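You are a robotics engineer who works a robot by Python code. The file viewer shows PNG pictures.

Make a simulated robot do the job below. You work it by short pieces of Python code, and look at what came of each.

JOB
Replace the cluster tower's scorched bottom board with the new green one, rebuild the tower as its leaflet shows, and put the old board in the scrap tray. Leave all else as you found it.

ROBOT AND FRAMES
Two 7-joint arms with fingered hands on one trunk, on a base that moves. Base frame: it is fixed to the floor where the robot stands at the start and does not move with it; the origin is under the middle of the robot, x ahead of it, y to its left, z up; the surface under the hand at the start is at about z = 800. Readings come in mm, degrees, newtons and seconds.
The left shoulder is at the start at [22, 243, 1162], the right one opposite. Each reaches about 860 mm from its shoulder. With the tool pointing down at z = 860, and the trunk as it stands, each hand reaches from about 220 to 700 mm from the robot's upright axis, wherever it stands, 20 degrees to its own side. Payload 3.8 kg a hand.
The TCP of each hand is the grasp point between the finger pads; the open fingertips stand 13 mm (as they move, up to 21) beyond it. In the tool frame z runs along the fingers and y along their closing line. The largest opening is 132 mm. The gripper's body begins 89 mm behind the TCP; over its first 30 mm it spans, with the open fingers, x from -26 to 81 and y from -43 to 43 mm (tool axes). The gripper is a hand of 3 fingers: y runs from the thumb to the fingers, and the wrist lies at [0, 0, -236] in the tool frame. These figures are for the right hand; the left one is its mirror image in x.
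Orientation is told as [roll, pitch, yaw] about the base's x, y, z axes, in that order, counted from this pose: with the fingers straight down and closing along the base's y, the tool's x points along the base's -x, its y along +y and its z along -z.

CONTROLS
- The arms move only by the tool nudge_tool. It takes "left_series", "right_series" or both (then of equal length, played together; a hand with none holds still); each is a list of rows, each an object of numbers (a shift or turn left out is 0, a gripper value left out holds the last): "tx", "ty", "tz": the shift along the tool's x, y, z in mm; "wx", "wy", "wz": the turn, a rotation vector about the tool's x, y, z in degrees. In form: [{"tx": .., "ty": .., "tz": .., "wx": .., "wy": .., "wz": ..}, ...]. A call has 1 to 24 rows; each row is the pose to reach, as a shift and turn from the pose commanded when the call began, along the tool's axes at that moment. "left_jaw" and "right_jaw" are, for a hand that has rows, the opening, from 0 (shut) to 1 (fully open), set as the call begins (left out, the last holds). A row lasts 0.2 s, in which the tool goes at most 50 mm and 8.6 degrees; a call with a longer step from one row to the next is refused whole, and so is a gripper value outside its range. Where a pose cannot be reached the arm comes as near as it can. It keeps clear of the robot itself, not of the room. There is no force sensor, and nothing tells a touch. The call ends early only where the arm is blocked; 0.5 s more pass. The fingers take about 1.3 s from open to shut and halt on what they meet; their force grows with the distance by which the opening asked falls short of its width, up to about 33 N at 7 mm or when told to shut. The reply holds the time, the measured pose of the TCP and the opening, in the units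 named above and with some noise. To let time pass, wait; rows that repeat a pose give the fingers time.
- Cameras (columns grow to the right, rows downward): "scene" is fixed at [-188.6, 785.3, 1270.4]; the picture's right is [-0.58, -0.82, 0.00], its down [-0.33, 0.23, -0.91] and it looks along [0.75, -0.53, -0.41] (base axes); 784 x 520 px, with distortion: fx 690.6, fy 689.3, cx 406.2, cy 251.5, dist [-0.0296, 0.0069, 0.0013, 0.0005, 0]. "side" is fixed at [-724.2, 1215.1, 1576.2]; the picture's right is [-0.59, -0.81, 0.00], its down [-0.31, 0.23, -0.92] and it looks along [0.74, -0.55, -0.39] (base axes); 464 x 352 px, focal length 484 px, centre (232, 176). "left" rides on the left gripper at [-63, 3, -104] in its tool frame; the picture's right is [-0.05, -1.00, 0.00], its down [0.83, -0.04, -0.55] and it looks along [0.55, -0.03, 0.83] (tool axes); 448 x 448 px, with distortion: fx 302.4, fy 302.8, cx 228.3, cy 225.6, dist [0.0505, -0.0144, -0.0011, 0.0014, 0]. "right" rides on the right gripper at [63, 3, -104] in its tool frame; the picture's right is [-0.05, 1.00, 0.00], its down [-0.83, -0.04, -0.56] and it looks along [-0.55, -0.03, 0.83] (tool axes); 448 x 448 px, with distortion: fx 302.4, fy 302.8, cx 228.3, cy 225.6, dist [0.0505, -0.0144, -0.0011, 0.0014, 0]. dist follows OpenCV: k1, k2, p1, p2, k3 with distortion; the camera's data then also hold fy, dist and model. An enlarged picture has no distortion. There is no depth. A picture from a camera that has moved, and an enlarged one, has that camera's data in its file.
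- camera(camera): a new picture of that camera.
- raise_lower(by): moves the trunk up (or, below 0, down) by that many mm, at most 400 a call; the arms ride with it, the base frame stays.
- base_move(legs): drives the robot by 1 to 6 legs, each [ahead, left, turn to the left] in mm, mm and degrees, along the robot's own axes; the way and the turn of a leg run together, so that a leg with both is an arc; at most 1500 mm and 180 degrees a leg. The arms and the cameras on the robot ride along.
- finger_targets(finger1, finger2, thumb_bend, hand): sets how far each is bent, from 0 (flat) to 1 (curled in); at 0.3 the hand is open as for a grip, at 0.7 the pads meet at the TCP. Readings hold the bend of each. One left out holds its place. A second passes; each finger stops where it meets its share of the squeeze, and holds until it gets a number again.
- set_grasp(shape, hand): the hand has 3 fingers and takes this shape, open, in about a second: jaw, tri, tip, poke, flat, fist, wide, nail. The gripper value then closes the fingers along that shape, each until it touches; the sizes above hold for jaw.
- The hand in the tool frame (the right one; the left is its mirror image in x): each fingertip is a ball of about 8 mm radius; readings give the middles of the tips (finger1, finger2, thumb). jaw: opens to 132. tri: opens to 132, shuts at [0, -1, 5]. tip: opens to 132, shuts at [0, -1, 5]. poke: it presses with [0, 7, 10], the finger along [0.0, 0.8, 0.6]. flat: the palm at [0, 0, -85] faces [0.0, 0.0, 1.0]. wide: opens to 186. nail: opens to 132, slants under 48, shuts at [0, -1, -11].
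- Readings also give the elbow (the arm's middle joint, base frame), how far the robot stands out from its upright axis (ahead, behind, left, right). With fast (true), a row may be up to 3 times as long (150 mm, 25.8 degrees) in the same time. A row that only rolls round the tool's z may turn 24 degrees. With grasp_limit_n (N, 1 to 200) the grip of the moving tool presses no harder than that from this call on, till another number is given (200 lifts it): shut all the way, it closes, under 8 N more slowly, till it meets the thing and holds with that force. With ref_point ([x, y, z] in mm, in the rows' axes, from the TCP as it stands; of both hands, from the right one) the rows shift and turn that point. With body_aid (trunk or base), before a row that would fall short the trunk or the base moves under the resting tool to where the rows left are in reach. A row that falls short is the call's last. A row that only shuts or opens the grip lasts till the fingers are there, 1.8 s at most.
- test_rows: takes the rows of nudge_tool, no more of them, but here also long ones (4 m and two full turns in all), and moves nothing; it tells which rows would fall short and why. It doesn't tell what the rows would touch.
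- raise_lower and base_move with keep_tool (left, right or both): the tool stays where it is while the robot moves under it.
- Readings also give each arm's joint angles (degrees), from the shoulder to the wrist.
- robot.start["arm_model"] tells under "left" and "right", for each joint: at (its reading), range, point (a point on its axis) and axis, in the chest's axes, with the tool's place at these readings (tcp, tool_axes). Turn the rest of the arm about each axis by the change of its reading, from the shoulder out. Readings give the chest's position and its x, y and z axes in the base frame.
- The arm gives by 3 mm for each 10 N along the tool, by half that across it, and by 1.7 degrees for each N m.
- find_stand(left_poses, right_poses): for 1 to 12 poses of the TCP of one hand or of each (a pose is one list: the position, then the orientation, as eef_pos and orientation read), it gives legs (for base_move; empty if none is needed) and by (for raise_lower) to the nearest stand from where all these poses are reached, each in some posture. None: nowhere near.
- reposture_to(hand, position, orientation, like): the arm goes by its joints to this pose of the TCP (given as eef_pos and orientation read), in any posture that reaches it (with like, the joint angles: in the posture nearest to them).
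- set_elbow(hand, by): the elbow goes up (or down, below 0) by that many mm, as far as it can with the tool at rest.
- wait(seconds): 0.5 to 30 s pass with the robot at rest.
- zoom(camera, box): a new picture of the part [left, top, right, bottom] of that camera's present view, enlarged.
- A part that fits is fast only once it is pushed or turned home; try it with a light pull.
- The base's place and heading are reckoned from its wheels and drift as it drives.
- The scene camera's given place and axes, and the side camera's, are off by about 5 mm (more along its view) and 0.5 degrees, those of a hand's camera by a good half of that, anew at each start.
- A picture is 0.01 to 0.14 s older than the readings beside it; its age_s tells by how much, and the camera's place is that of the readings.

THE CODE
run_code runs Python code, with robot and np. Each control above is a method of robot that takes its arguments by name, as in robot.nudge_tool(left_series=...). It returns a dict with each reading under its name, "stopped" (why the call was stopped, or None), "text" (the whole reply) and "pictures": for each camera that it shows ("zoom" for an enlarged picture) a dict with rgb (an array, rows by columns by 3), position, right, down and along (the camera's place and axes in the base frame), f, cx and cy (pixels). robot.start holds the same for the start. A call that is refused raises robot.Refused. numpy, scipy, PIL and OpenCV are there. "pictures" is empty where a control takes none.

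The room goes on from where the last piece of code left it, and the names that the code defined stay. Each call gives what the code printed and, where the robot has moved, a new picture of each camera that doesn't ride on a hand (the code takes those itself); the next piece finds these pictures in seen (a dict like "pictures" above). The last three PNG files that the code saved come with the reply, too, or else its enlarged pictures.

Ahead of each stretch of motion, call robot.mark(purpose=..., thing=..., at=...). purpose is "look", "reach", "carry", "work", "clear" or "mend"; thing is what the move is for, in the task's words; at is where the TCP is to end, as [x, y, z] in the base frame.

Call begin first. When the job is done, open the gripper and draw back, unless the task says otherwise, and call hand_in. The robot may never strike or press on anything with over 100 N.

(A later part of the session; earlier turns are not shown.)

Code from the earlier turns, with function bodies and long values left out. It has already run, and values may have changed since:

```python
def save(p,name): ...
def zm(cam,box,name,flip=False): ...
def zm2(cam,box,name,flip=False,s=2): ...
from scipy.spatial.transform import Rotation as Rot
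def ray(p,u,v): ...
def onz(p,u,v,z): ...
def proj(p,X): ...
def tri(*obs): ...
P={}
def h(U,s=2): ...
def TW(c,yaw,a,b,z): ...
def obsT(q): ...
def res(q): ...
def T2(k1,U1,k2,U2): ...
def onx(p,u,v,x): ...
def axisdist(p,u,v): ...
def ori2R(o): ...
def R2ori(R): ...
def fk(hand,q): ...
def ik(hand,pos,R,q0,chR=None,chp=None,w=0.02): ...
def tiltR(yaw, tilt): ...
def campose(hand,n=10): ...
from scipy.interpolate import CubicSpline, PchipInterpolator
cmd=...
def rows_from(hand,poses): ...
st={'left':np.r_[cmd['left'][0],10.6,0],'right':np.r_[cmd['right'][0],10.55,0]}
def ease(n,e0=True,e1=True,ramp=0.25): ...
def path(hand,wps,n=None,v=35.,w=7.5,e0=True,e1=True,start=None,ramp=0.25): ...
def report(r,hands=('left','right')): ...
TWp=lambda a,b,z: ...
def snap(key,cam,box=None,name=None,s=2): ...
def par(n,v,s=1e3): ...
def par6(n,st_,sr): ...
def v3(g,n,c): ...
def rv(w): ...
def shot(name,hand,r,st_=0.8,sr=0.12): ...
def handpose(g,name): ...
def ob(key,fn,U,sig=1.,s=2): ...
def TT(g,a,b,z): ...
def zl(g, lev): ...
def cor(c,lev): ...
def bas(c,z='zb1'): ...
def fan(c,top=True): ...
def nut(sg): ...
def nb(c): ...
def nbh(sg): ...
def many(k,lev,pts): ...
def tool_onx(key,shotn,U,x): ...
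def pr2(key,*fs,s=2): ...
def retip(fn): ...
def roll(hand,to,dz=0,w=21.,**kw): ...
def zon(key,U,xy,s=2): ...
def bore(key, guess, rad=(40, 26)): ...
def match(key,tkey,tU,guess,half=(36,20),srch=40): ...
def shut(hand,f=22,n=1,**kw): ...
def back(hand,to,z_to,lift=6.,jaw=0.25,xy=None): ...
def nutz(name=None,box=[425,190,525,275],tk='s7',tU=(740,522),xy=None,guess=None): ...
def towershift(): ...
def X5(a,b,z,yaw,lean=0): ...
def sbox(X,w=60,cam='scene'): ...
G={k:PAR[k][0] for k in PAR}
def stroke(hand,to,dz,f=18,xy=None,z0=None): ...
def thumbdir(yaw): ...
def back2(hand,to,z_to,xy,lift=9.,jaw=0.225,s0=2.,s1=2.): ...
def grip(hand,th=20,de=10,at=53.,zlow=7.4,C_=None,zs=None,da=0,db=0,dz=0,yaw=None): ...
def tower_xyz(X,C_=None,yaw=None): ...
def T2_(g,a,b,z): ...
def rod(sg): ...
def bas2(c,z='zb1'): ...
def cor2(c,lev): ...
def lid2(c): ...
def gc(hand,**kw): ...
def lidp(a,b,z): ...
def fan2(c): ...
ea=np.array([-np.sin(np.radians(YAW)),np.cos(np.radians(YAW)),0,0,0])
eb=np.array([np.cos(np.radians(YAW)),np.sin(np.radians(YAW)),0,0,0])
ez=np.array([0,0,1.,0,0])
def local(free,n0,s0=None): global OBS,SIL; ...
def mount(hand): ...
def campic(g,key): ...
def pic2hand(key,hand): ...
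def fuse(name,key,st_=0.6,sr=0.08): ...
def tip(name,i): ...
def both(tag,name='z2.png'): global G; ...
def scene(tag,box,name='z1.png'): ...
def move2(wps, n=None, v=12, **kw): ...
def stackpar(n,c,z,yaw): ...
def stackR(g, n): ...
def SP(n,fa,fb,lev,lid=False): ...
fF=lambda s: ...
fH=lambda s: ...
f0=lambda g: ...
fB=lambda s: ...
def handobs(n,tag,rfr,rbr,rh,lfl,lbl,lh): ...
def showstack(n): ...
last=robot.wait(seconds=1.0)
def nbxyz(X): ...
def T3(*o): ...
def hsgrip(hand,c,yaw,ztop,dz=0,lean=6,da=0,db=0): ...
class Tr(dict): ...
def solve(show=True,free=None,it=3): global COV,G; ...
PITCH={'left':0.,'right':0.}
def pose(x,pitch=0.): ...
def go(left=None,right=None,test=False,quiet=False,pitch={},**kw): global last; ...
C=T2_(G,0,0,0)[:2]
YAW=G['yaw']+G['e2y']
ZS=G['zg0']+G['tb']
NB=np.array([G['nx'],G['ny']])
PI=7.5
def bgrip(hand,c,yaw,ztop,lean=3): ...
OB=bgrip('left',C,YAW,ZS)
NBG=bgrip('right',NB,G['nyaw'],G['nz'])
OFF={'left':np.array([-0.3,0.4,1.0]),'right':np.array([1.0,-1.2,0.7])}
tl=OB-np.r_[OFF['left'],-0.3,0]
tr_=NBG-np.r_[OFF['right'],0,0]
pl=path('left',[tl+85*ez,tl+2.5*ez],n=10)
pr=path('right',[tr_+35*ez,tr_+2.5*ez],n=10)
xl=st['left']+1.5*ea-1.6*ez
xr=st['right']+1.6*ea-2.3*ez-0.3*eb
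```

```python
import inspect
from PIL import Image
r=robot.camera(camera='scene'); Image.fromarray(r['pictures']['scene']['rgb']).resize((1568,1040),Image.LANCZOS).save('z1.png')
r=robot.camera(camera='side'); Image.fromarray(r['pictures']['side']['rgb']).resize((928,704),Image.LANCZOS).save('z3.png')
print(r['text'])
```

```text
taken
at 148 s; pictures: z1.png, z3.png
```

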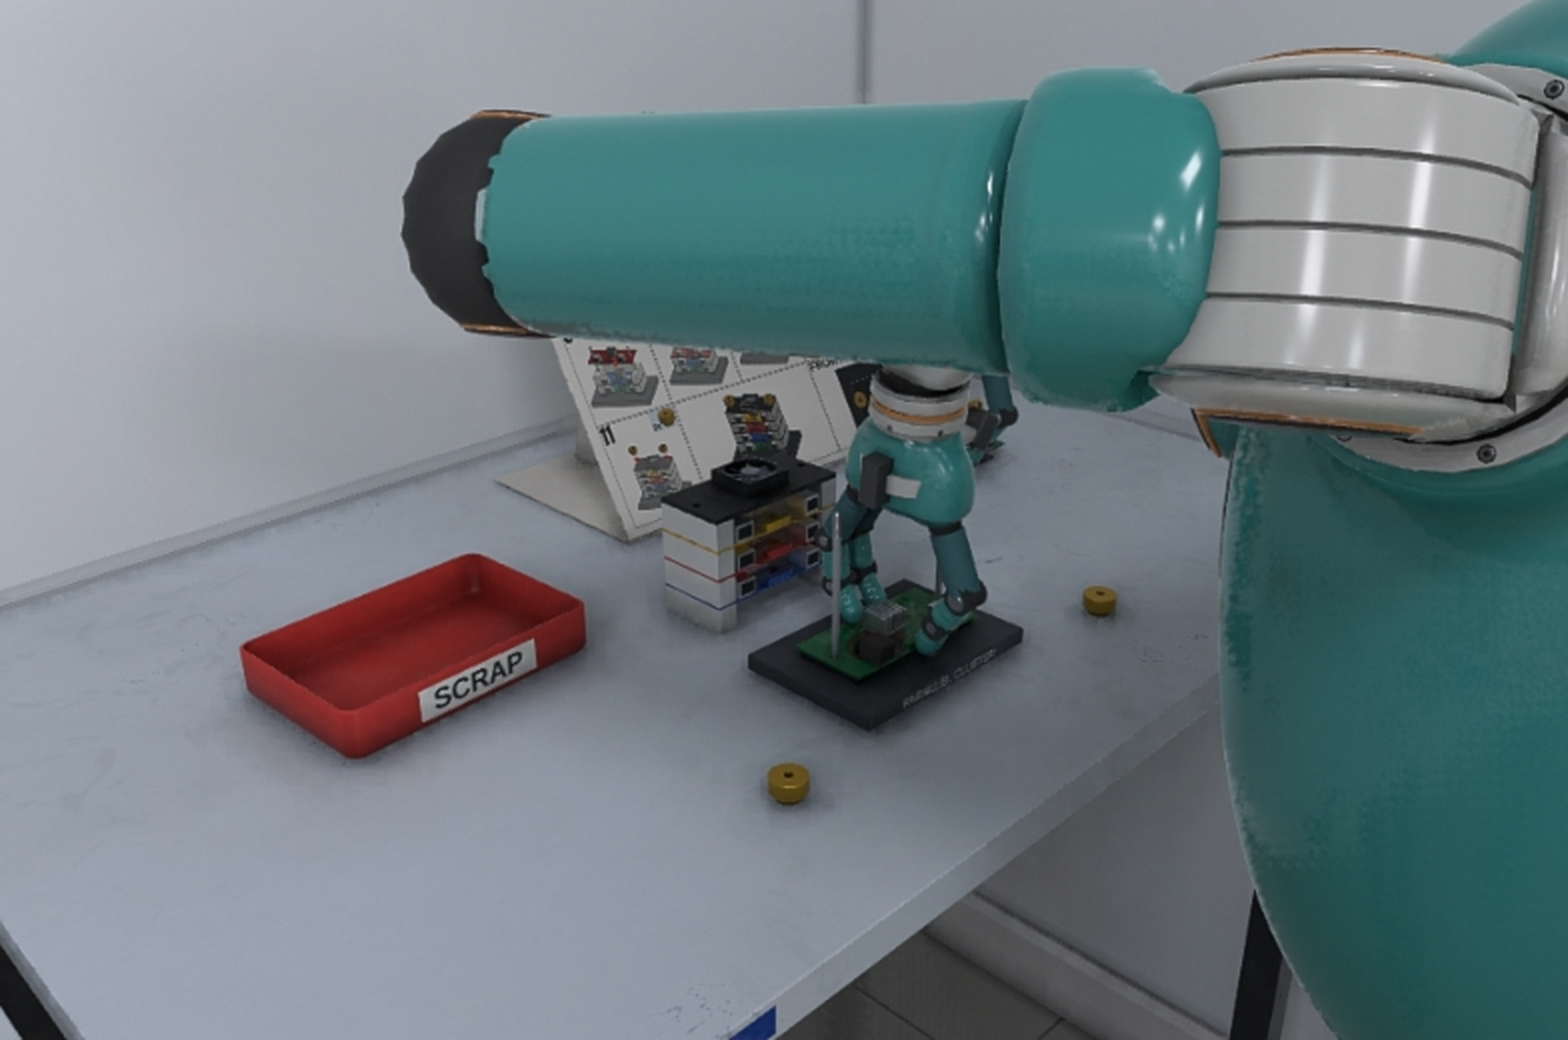

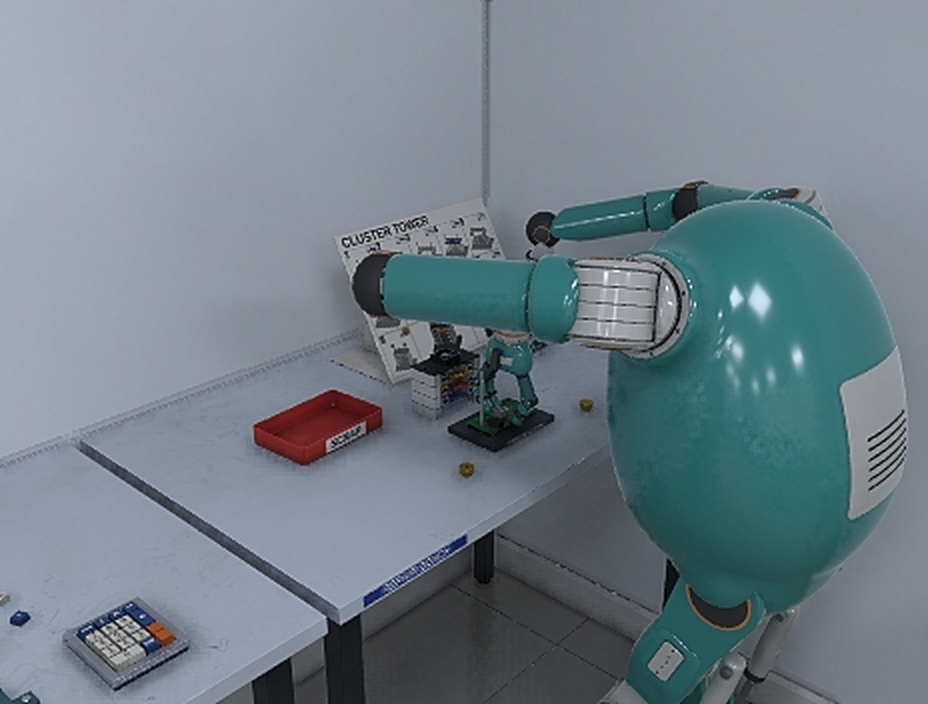

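```python
L0=st['left'].copy(); R0=st['right'].copy()
up=np.array([0,0,1.,0,0])
robot.mark(purpose='carry',thing='scorched board (left) and new green board (right)',at=(L0+35*up)[:3].tolist())
YL=path('left',[L0+35*up],n=7,ramp=0.45); YR=YL-L0+R0
go(left=YL,right=YR)
both('36'); scene('36',[360,230,540,376])
print(towershift())
```

```text
Traceback (most recent call last):
  File "code77", line 5, in <module>
    go(left=YL,right=YR)
    ~~^^^^^^^^^^^^^^^^^^
  File "code71", line 11, in go
    args={k+'_series':rows_from(k,[pose(x,p) for x,p in zip(S[k],PT[k])]) for k in S}
                                   ~~~~^^^^^
  File "code71", line 2, in pose
    def pose(x,pitch=0.): return np.array(x[:3],float),ori2R([0,0,x[3]])@Rot.from_euler('y',x[4],degrees=True).as_matrix()@Rot.from_euler('x',-pitch,degrees=True).as_matrix()
                                                       ~~~~~^^^^^^^^^^^^
  File "code11", line 3, in ori2R
    def ori2R(o): return Rot.from_euler('xyz',o,degrees=True).as_matrix()@R0
                         ~~~~~~~~~~~~~~~~~~~~~~~~~~~~~~~~~~~~~~~~~~~~~~~~^~~
ValueError: matmul: Input operand 1 has a mismatch in its core dimension 0, with gufunc signature (n?,k),(k,m?)->(n?,m?) (size 5 is different from 3)
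at 148 s; pictures: none, as the robot has not moved
```

```python
R0=np.diag([-1.,1.,-1.])
import types
used=set()
def walk(c):
    used.update(c.co_names)
    for k in c.co_consts:
        if isinstance(k,types.CodeType): walk(k)
for k,v in list(globals().items()):
    if isinstance(v,types.FunctionType) and v.__code__.co_filename.startswith('code'): walk(v.__code__)
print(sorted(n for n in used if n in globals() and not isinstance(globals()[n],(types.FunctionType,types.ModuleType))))
for hd in('left','right'):
    p,R=pose(st[hd],PITCH[hd]); print(np.abs(p-cmd[hd][0]).max(),np.abs(R-cmd[hd][1]).max())
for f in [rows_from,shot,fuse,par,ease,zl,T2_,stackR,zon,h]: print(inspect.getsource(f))
```

```text
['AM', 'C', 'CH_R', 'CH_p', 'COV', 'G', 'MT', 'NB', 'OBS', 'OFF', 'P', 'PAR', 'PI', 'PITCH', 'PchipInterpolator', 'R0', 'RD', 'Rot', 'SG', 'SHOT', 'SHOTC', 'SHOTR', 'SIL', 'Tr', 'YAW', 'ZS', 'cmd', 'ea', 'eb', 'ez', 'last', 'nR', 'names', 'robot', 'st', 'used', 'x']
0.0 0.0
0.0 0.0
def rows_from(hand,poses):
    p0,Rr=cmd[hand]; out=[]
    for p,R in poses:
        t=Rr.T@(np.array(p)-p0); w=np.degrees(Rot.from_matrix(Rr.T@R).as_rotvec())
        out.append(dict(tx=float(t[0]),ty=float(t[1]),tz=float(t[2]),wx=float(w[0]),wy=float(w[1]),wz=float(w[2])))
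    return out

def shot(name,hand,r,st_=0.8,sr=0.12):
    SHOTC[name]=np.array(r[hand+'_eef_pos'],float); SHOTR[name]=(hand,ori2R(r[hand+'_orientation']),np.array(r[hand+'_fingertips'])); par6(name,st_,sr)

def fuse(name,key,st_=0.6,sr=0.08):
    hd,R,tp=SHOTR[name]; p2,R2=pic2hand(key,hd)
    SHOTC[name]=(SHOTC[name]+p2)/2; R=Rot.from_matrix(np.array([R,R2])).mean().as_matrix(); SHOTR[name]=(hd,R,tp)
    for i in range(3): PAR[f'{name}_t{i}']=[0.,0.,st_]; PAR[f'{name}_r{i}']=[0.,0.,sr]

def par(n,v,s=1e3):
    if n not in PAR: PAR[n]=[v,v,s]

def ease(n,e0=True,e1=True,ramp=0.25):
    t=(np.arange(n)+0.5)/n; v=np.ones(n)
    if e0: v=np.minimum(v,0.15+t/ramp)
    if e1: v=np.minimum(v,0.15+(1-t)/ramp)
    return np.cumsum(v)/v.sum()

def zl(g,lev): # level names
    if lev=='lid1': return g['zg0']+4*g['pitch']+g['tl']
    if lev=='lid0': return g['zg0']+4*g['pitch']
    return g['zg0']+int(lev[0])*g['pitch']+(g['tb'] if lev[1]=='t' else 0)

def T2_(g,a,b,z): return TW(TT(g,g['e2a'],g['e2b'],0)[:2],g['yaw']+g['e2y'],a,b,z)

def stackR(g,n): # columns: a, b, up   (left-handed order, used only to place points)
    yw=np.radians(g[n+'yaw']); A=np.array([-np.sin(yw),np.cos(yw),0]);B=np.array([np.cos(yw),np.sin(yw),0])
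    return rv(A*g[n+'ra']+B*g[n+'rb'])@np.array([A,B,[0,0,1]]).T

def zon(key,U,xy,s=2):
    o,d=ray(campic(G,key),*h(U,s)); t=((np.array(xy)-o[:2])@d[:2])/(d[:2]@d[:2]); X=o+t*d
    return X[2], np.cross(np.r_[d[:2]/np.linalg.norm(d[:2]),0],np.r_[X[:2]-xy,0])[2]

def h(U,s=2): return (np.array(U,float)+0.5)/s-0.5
at 148 s; pictures: none, as the robot has not moved
```

```python
BL0=st['left'].copy(); BR0=st['right'].copy()
UP=np.array([0,0,1.,0,0])
robot.mark(purpose='carry',thing='scorched board (left) and new green board (right)',at=(BL0+35*UP)[:3].tolist())
YL=path('left',[BL0+35*UP],n=7,ramp=0.45); YR=YL-BL0+BR0
go(left=YL,right=YR)
both('36'); scene('36',[360,230,540,376])
print(towershift())
```

```text
left cmd [442.8 280.9 869.1 -78.9  -3. ] err [-0.5  0.1  1.4] [-0.2  0.1 -0.3] w 41.1 q [95, 40, -85, 113, -104, 75, -84] tips [[-12.1, 28.5, 6.1], [12.2, 27.3, 4.7], [-0.5, -29.8, 3.9]]
right cmd [695.8  25.  859.8 -79.1   3. ] err [ 0.3 -1.9  0.9] [-0.   0.   0.1] w 41.5 q [81, 57, -72, 71, 87, -72, 31] tips [[12.5, 28.7, 5.5], [-12.0, 29.2, 4.9], [-0.2, -28.8, 4.6]]
t 149.4 stopped None
[[1, -1], [0, 0], [2, 1], [-25, 6]]
at 149 s; pictures: scene, side, z2.png, z1.png
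```

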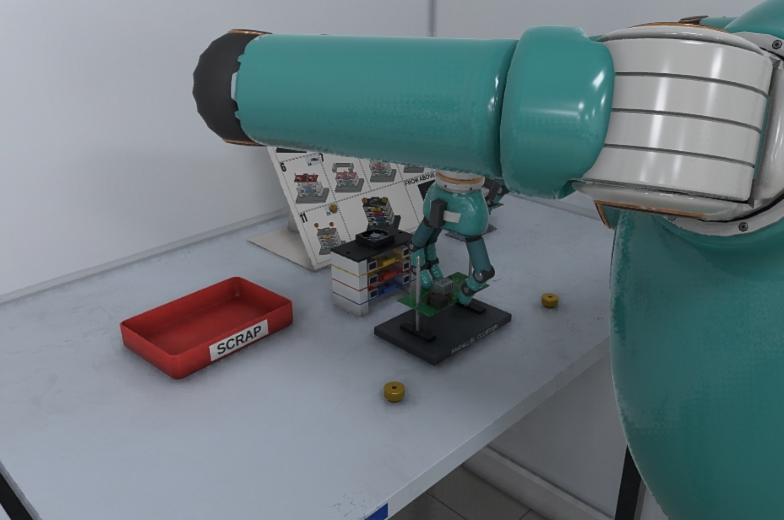

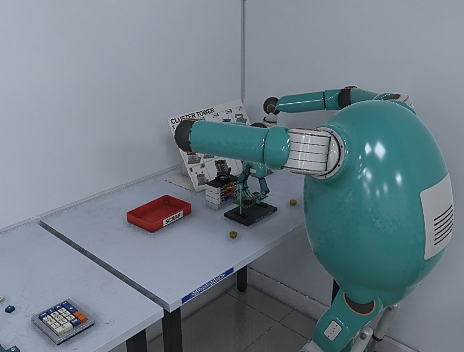

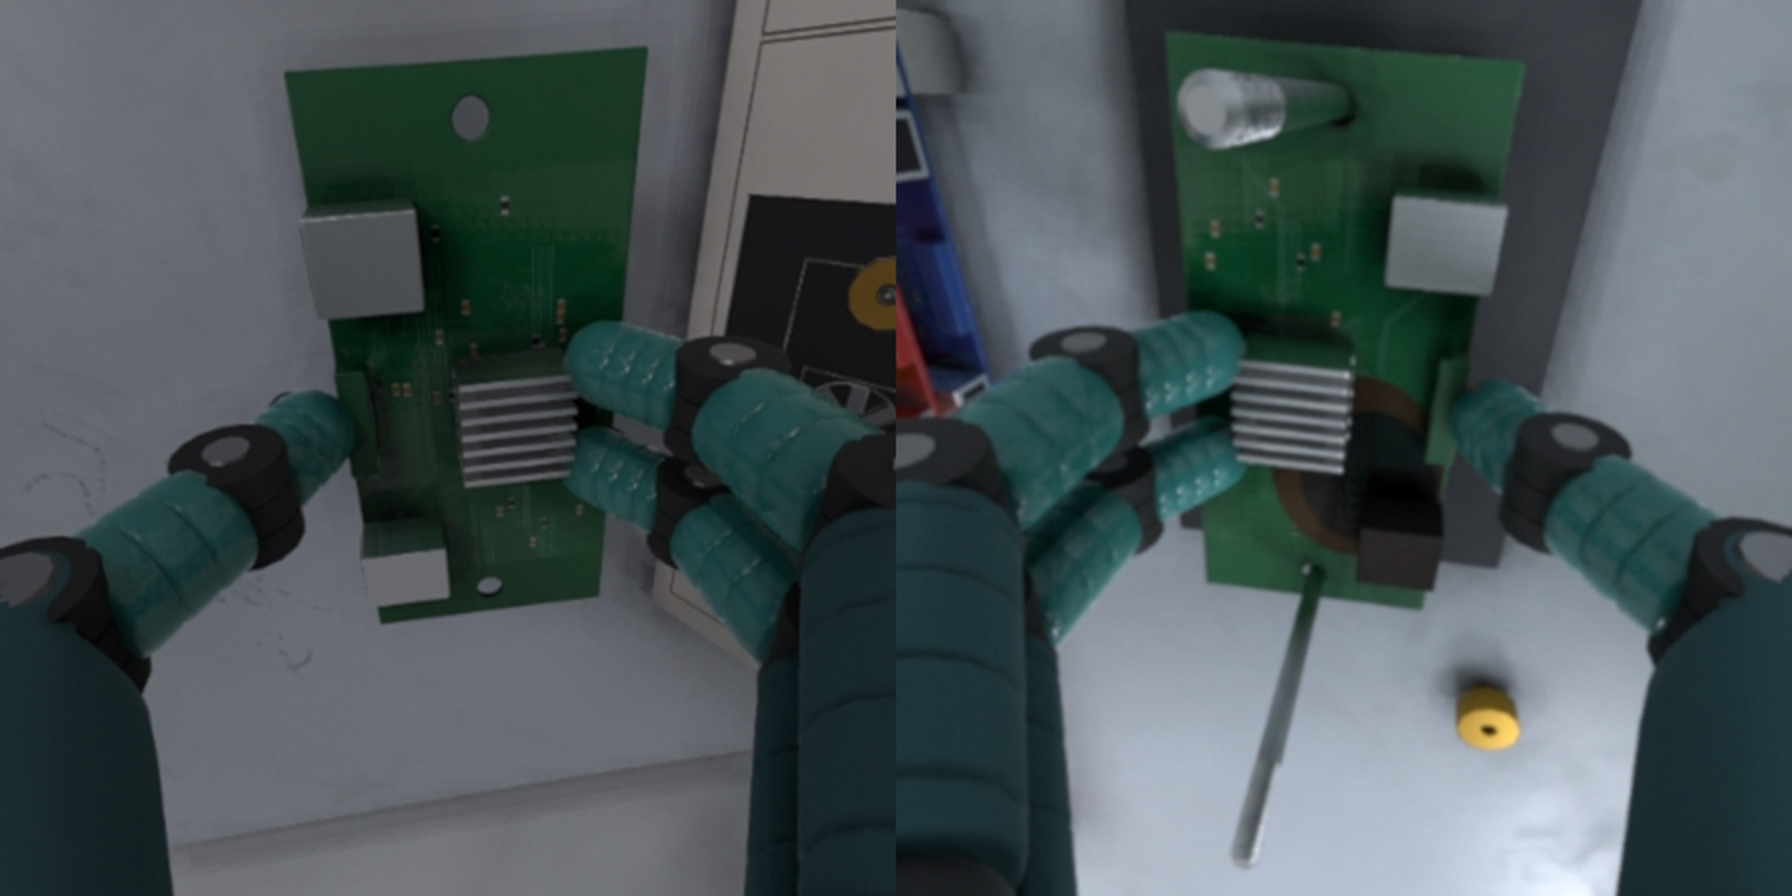

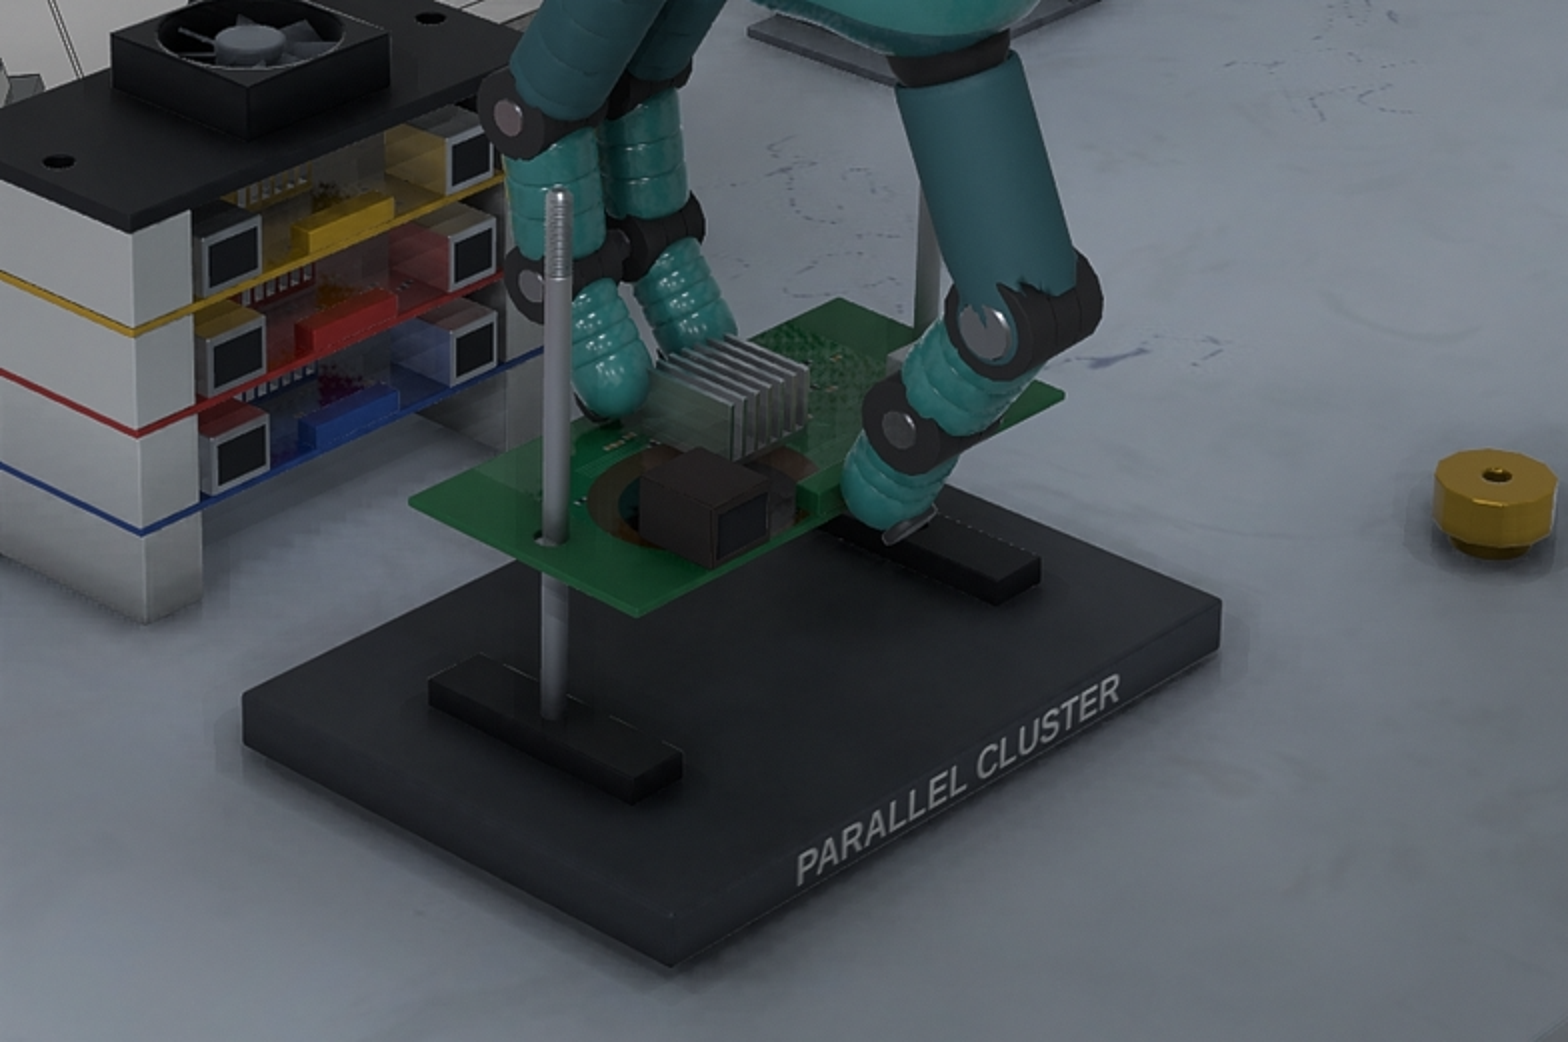

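```python
scene('37',[110,260,302,387])
p=campic(G,'s37'); print(P['s37']['rgb'].shape)
pf=campic(G,'s_full')
for u in [(121,323),(237,277),(292,299),(177,355)]:
    print(u,tower_xyz(onz(pf,*u,832)).round(1))
```

```text
(521, 784, 3)
(121, 323) [324.8 272.4 832. ]
(237, 277) [141.5 283.6 832. ]
(292, 299) [127.1 168.7 832. ]
(177, 355) [312.1 149.5 832. ]
at 149 s; pictures: z1.png
```

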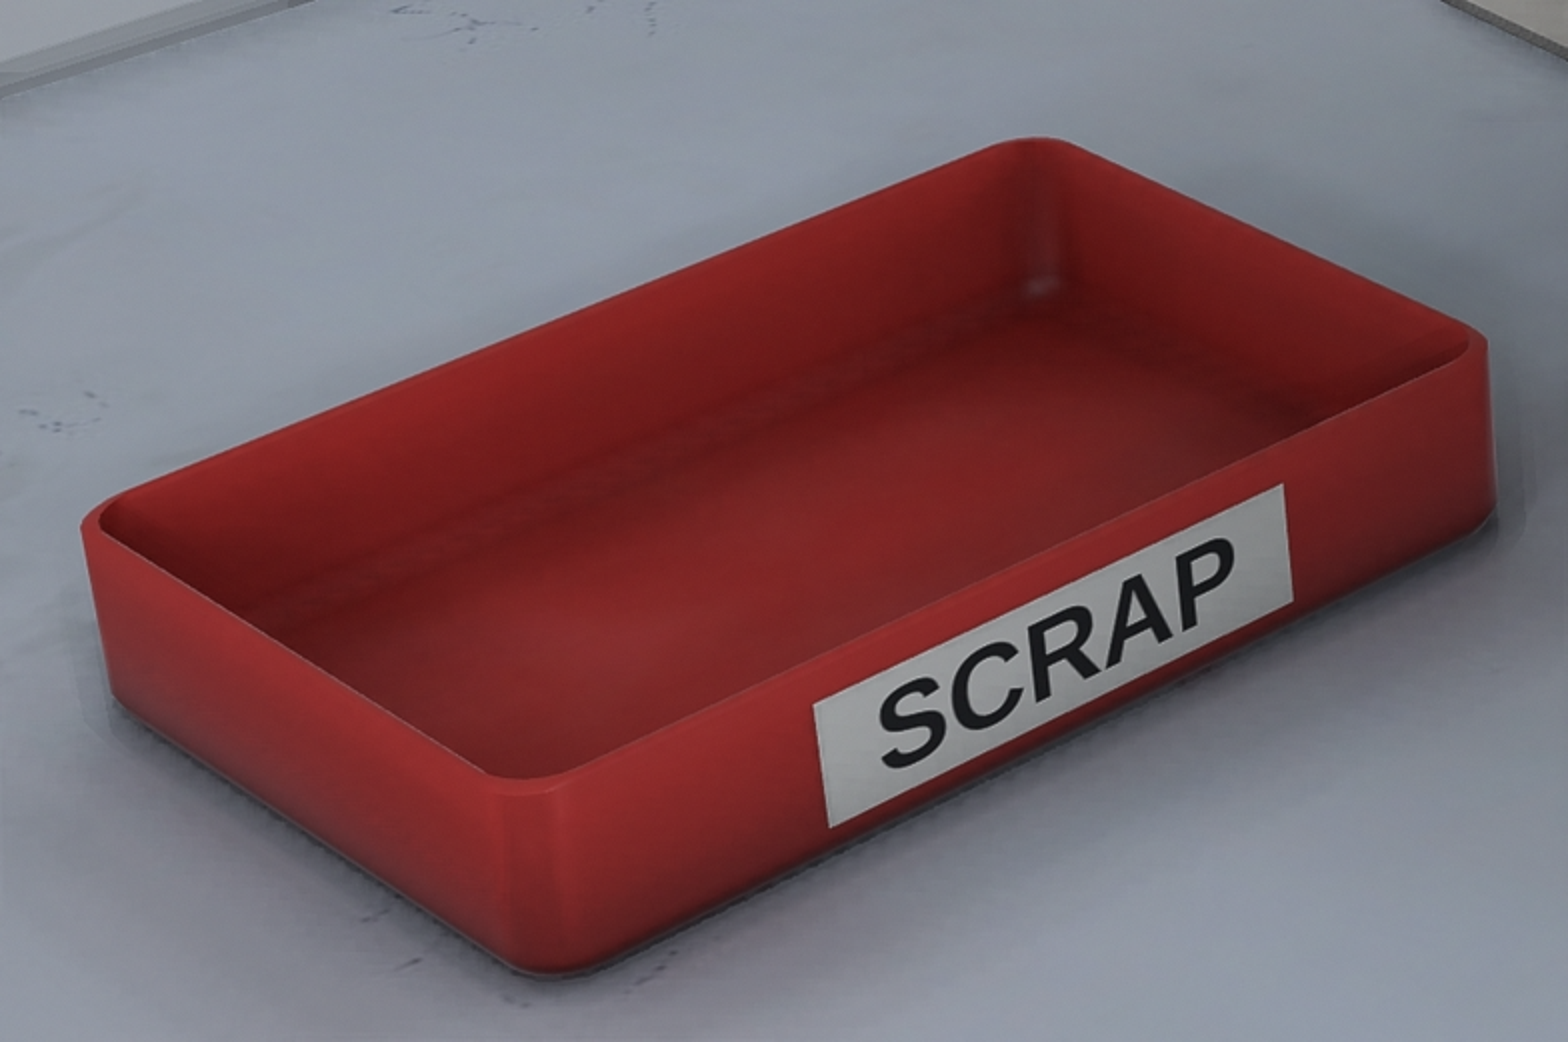

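```python
p=campic(G,'s37')
bot=onz(p,*h((548,977)),800); print('front bottom',tower_xyz(bot), zon('s37',(530,797),bot[:2]))
for nm,U in [('front outer edge',[(600,778),(1460,362)]),('back',[(130,490),(990,146)]),('left',[(95,545),(470,785)]),('right',[(1075,146),(1470,330)])]:
    print(nm,[tower_xyz(onz(p,*h(u),832)).round(1).tolist() for u in U])
# board centre in hand
def bcent(x,hand):  # board top centre for a hand pose, from the grip geometry
    ref={'left':(BL0,TW(C,YAW,0,0,821.93)),'right':(BR0,np.array([703.8,23.9,813.]))}[hand]
    p0,Ra=pose(ref[0],7.5); p1,Rb=pose(x,7.5); return p1+Rb@Ra.T@(ref[1]-p0)
def handfor(hand,X,yaw):
    x=np.r_[0,0,0,yaw,st[hand][4]]; x[:3]=np.array(X)-bcent(x,hand); return x
TRAY=handfor('left',TW(C,YAW,226,220,802+5+1.7),-70)
print(TRAY)
wl=[BL0+113*UP, BL0+120*UP+35*ea+25*eb, np.r_[TRAY[:2],905,TRAY[3:]]-25*ea-25*eb, TRAY+45*UP,TRAY]
for yw in(-79,-70,-60):
    T_=handfor('left',TW(C,YAW,226,220,802+5+1.7),yw)
    r=go(left=[BL0+120*UP,T_+80*UP,T_],test=True)
print({k:v for k,v in r.items() if k not in('text','pictures')})
```

```text
front bottom [317.61 148.57 800.  ] (np.float64(830.9696254135308), np.float64(-1.3540284430014278))
front outer edge [[307.3, 143.8, 832.0], [139.6, 159.7, 832.0]]
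back [[316.7, 276.4, 832.0], [148.9, 288.6, 832.0]]
left [[328.6, 263.2, 832.0], [321.6, 155.7, 832.0]]
right [[138.0, 277.6, 832.0], [131.3, 167.9, 832.0]]
[616.84 542.95 820.9  -70.    -3.  ]
3 rows: every row is in reach
left fingertips at the last pose, as now bent (base frame): [[647.0, 538.0, 819.0], [642.0, 561.0, 819.0], [588.0, 538.0, 813.0]]
3 rows: every row is in reach
left fingertips at the last pose, as now bent (base frame): [[648.0, 542.0, 819.0], [639.0, 564.0, 819.0], [589.0, 533.0, 813.0]]
3 rows: every row is in reach
left fingertips at the last pose, as now bent (base frame): [[648.0, 546.0, 819.0], [636.0, 567.0, 819.0], [592.0, 527.0, 813.0]]
{'stopped': None, 'every row is in reach': '', 'left fingertips at the last pose, as now bent (base frame)': [[648.0, 546.0, 819.0], [636.0, 567.0, 819.0], [592.0, 527.0, 813.0]]}
at 149 s; pictures: scene, side
```

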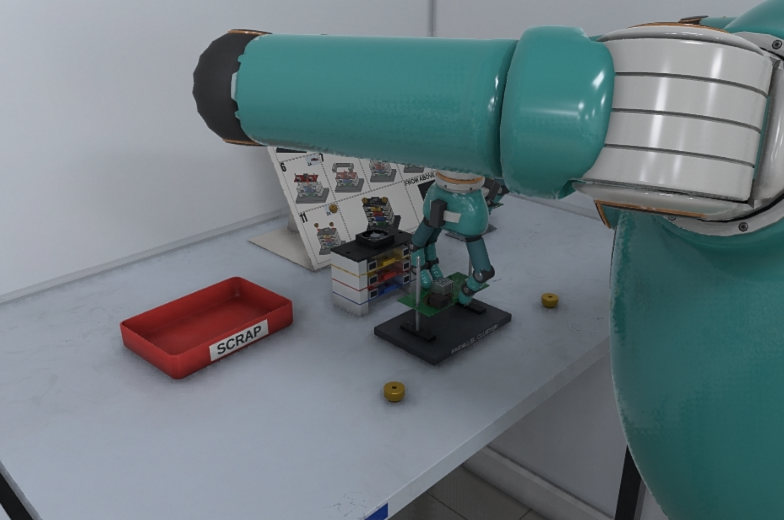

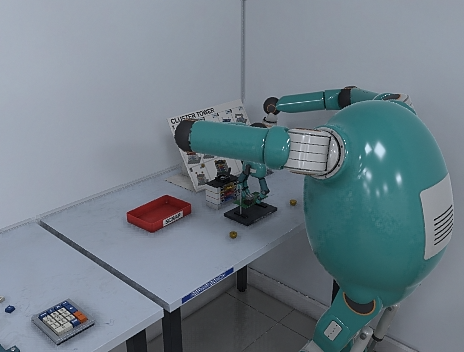

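```python
from scipy.interpolate import CubicHermiteSpline
def tpath(hand,knots,start=None):
    T=np.array([0]+[k[0] for k in knots],float); W=np.array([st[hand] if start is None else start]+[k[1] for k in knots],float)
    D=PchipInterpolator(T,W).derivative()(T); D[0]*=0.0; D[-1]*=0.0
    return CubicHermiteSpline(T,W,D)(np.arange(1,int(T[-1])+1))
def steps(Y,hand): 
    D=np.diff(np.vstack([st[hand],Y]),axis=0); return np.linalg.norm(D[:,:3],axis=1).round(0).tolist(), np.linalg.norm(D[:,3:],axis=1).max().round(1)
print(ea,eb,ez)
TRAY=handfor('left',TW(C,YAW,229,225,808.4),-66)
YL=tpath('left',[(7,BL0+113*UP),(9,BL0+125*UP+22*ea+16*eb),(13,np.r_[TW(C,YAW,135,125,950),-72,-3]),(17,TRAY+72*UP-12*ea-12*eb),(20,TRAY+27*UP),(24,TRAY)])
HOV=handfor('right',TW(C,YAW,0,0,933.2),BR0[3]+(G['yaw']+G['e2y']-G['nyaw']))
print(HOV,G['yaw']+G['e2y'],tower_xyz(T2_(G,0,0,0)))
YR=tpath('right',[(8,np.r_[TW(C,YAW,-275,160,935),HOV[3:]]),(12,np.r_[TW(C,YAW,-205,95,958),HOV[3:]]),(20,HOV+11*UP-8*ea+2*eb),(24,HOV)])
print(steps(YL,'left'),steps(YR,'right'))
print(np.c_[tower_xyz(YL[:,:3]),tower_xyz(YR[:,:3]),np.linalg.norm(YL[:,:2]-YR[:,:2],axis=1)].round(0))
r=go(left=YL,right=YR,test=True)
```

```text
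[-0.19  0.98  0.    0.    0.  ] [0.98 0.19 0.   0.   0.  ] [0. 0. 1. 0. 0.]
[441.66 282.01 945.01 -79.24   3.  ] 10.759351649030771 [-0.06 -0.02  0.  ]
([3.0, 9.0, 13.0, 15.0, 15.0, 13.0, 10.0, 12.0, 19.0, 30.0, 44.0, 47.0, 41.0, 36.0, 38.0, 34.0, 24.0, 18.0, 17.0, 13.0, 10.0, 9.0, 6.0, 2.0], np.float64(2.3)) ([3.0, 7.0, 10.0, 13.0, 14.0, 14.0, 14.0, 12.0, 17.0, 26.0, 29.0, 27.0, 28.0, 33.0, 36.0, 36.0, 33.0, 28.0, 20.0, 10.0, 4.0, 5.0, 4.0, 2.0], np.float64(0.0))
[[   1.   -7.  873. -297.  193.  862.  359.]
 [   1.   -7.  882. -296.  191.  869.  357.]
 [   1.   -7.  894. -294.  188.  879.  354.]
 [   1.   -7.  909. -291.  184.  890.  349.]
 [   1.   -7.  924. -288.  179.  903.  344.]
 [   1.   -7.  937. -284.  173.  915.  338.]
 [   1.   -7.  947. -280.  167.  926.  331.]
 [   9.   -2.  955. -275.  160.  935.  326.]
 [  23.    9.  959. -265.  149.  943.  320.]
 [  45.   30.  958. -247.  131.  950.  309.]
 [  75.   61.  957. -226.  112.  956.  305.]
 [ 107.   96.  954. -205.   95.  958.  312.]
 [ 135.  125.  950. -182.   80.  958.  320.]
 [ 160.  150.  942. -153.   63.  958.  324.]
 [ 184.  174.  927. -121.   47.  958.  331.]
 [ 205.  194.  909.  -89.   31.  958.  336.]
 [ 217.  206.  893.  -58.   17.  957.  334.]
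 [ 223.  212.  877.  -33.    6.  957.  329.]
 [ 227.  217.  860.  -14.   -2.  956.  326.]
 [ 229.  218.  848.   -5.   -6.  956.  324.]
 [ 229.  218.  838.   -2.   -6.  954.  322.]
 [ 229.  218.  829.    0.   -7.  950.  321.]
 [ 229.  218.  823.    2.   -7.  947.  320.]
 [ 229.  218.  821.    3.   -8.  945.  320.]]
24 rows: every row is in reach
left fingertips at the last pose, as now bent (base frame): [[652.0, 547.0, 819.0], [642.0, 569.0, 819.0], [595.0, 534.0, 813.0]]
right fingertips at the last pose, as now bent (base frame): [[469.0, 298.0, 945.0], [474.0, 274.0, 944.0], [415.0, 276.0, 938.0]]
at 149 s; pictures: scene, side
```

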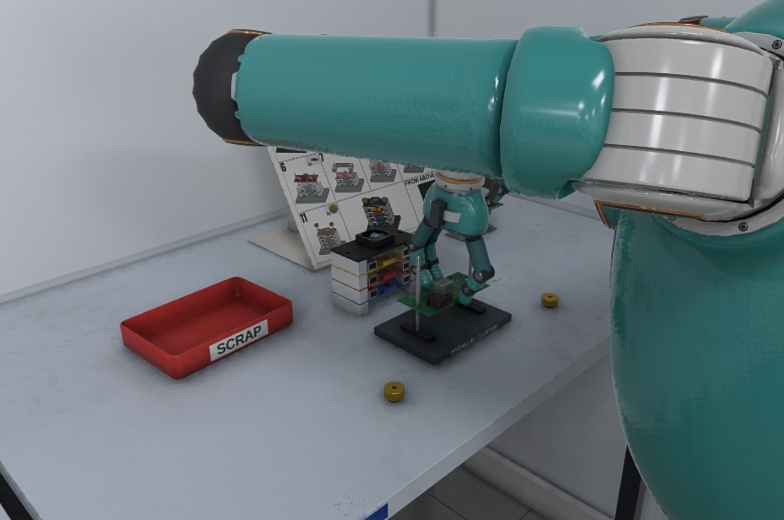

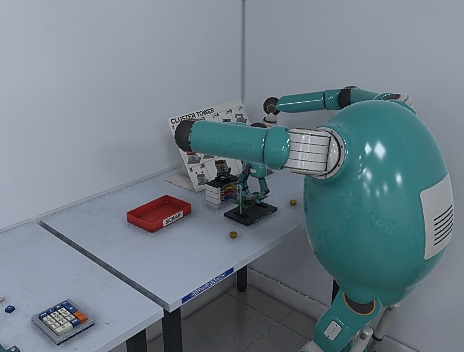

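```python
robot.mark(purpose='carry',thing='scorched board to the scrap tray; new green board over the rods',at=TRAY[:3].tolist())
go(left=YL,right=YR)
both('38'); scene('38',[380,190,530,290]); scene('38t',[110,230,302,387],'z3.png')
```

```text
left cmd [621.3 546.4 820.6 -66.   -3. ] err [-0.5 -1.1  1.4] [ 0.4 -0.1  0.1] w 40.3 q [85, 48, -81, 62, -93, 67, -132] tips [[-11.8, 27.9, 4.2], [12.2, 27.3, 4.7], [0.0, -28.9, 4.0]]
right cmd [441.7 282.  945.  -79.2   3. ] err [ 1.7 -2.4  0.6] [ 0.1  0.  -0.2] w 41.1 q [99, 37, -74, 110, 83, -86, 95] tips [[12.6, 28.9, 4.7], [-12.0, 27.5, 4.3], [-0.2, -28.8, 4.6]]
t 154.6 stopped None
at 155 s; pictures: scene, side, z2.png, z1.png, z3.png
```

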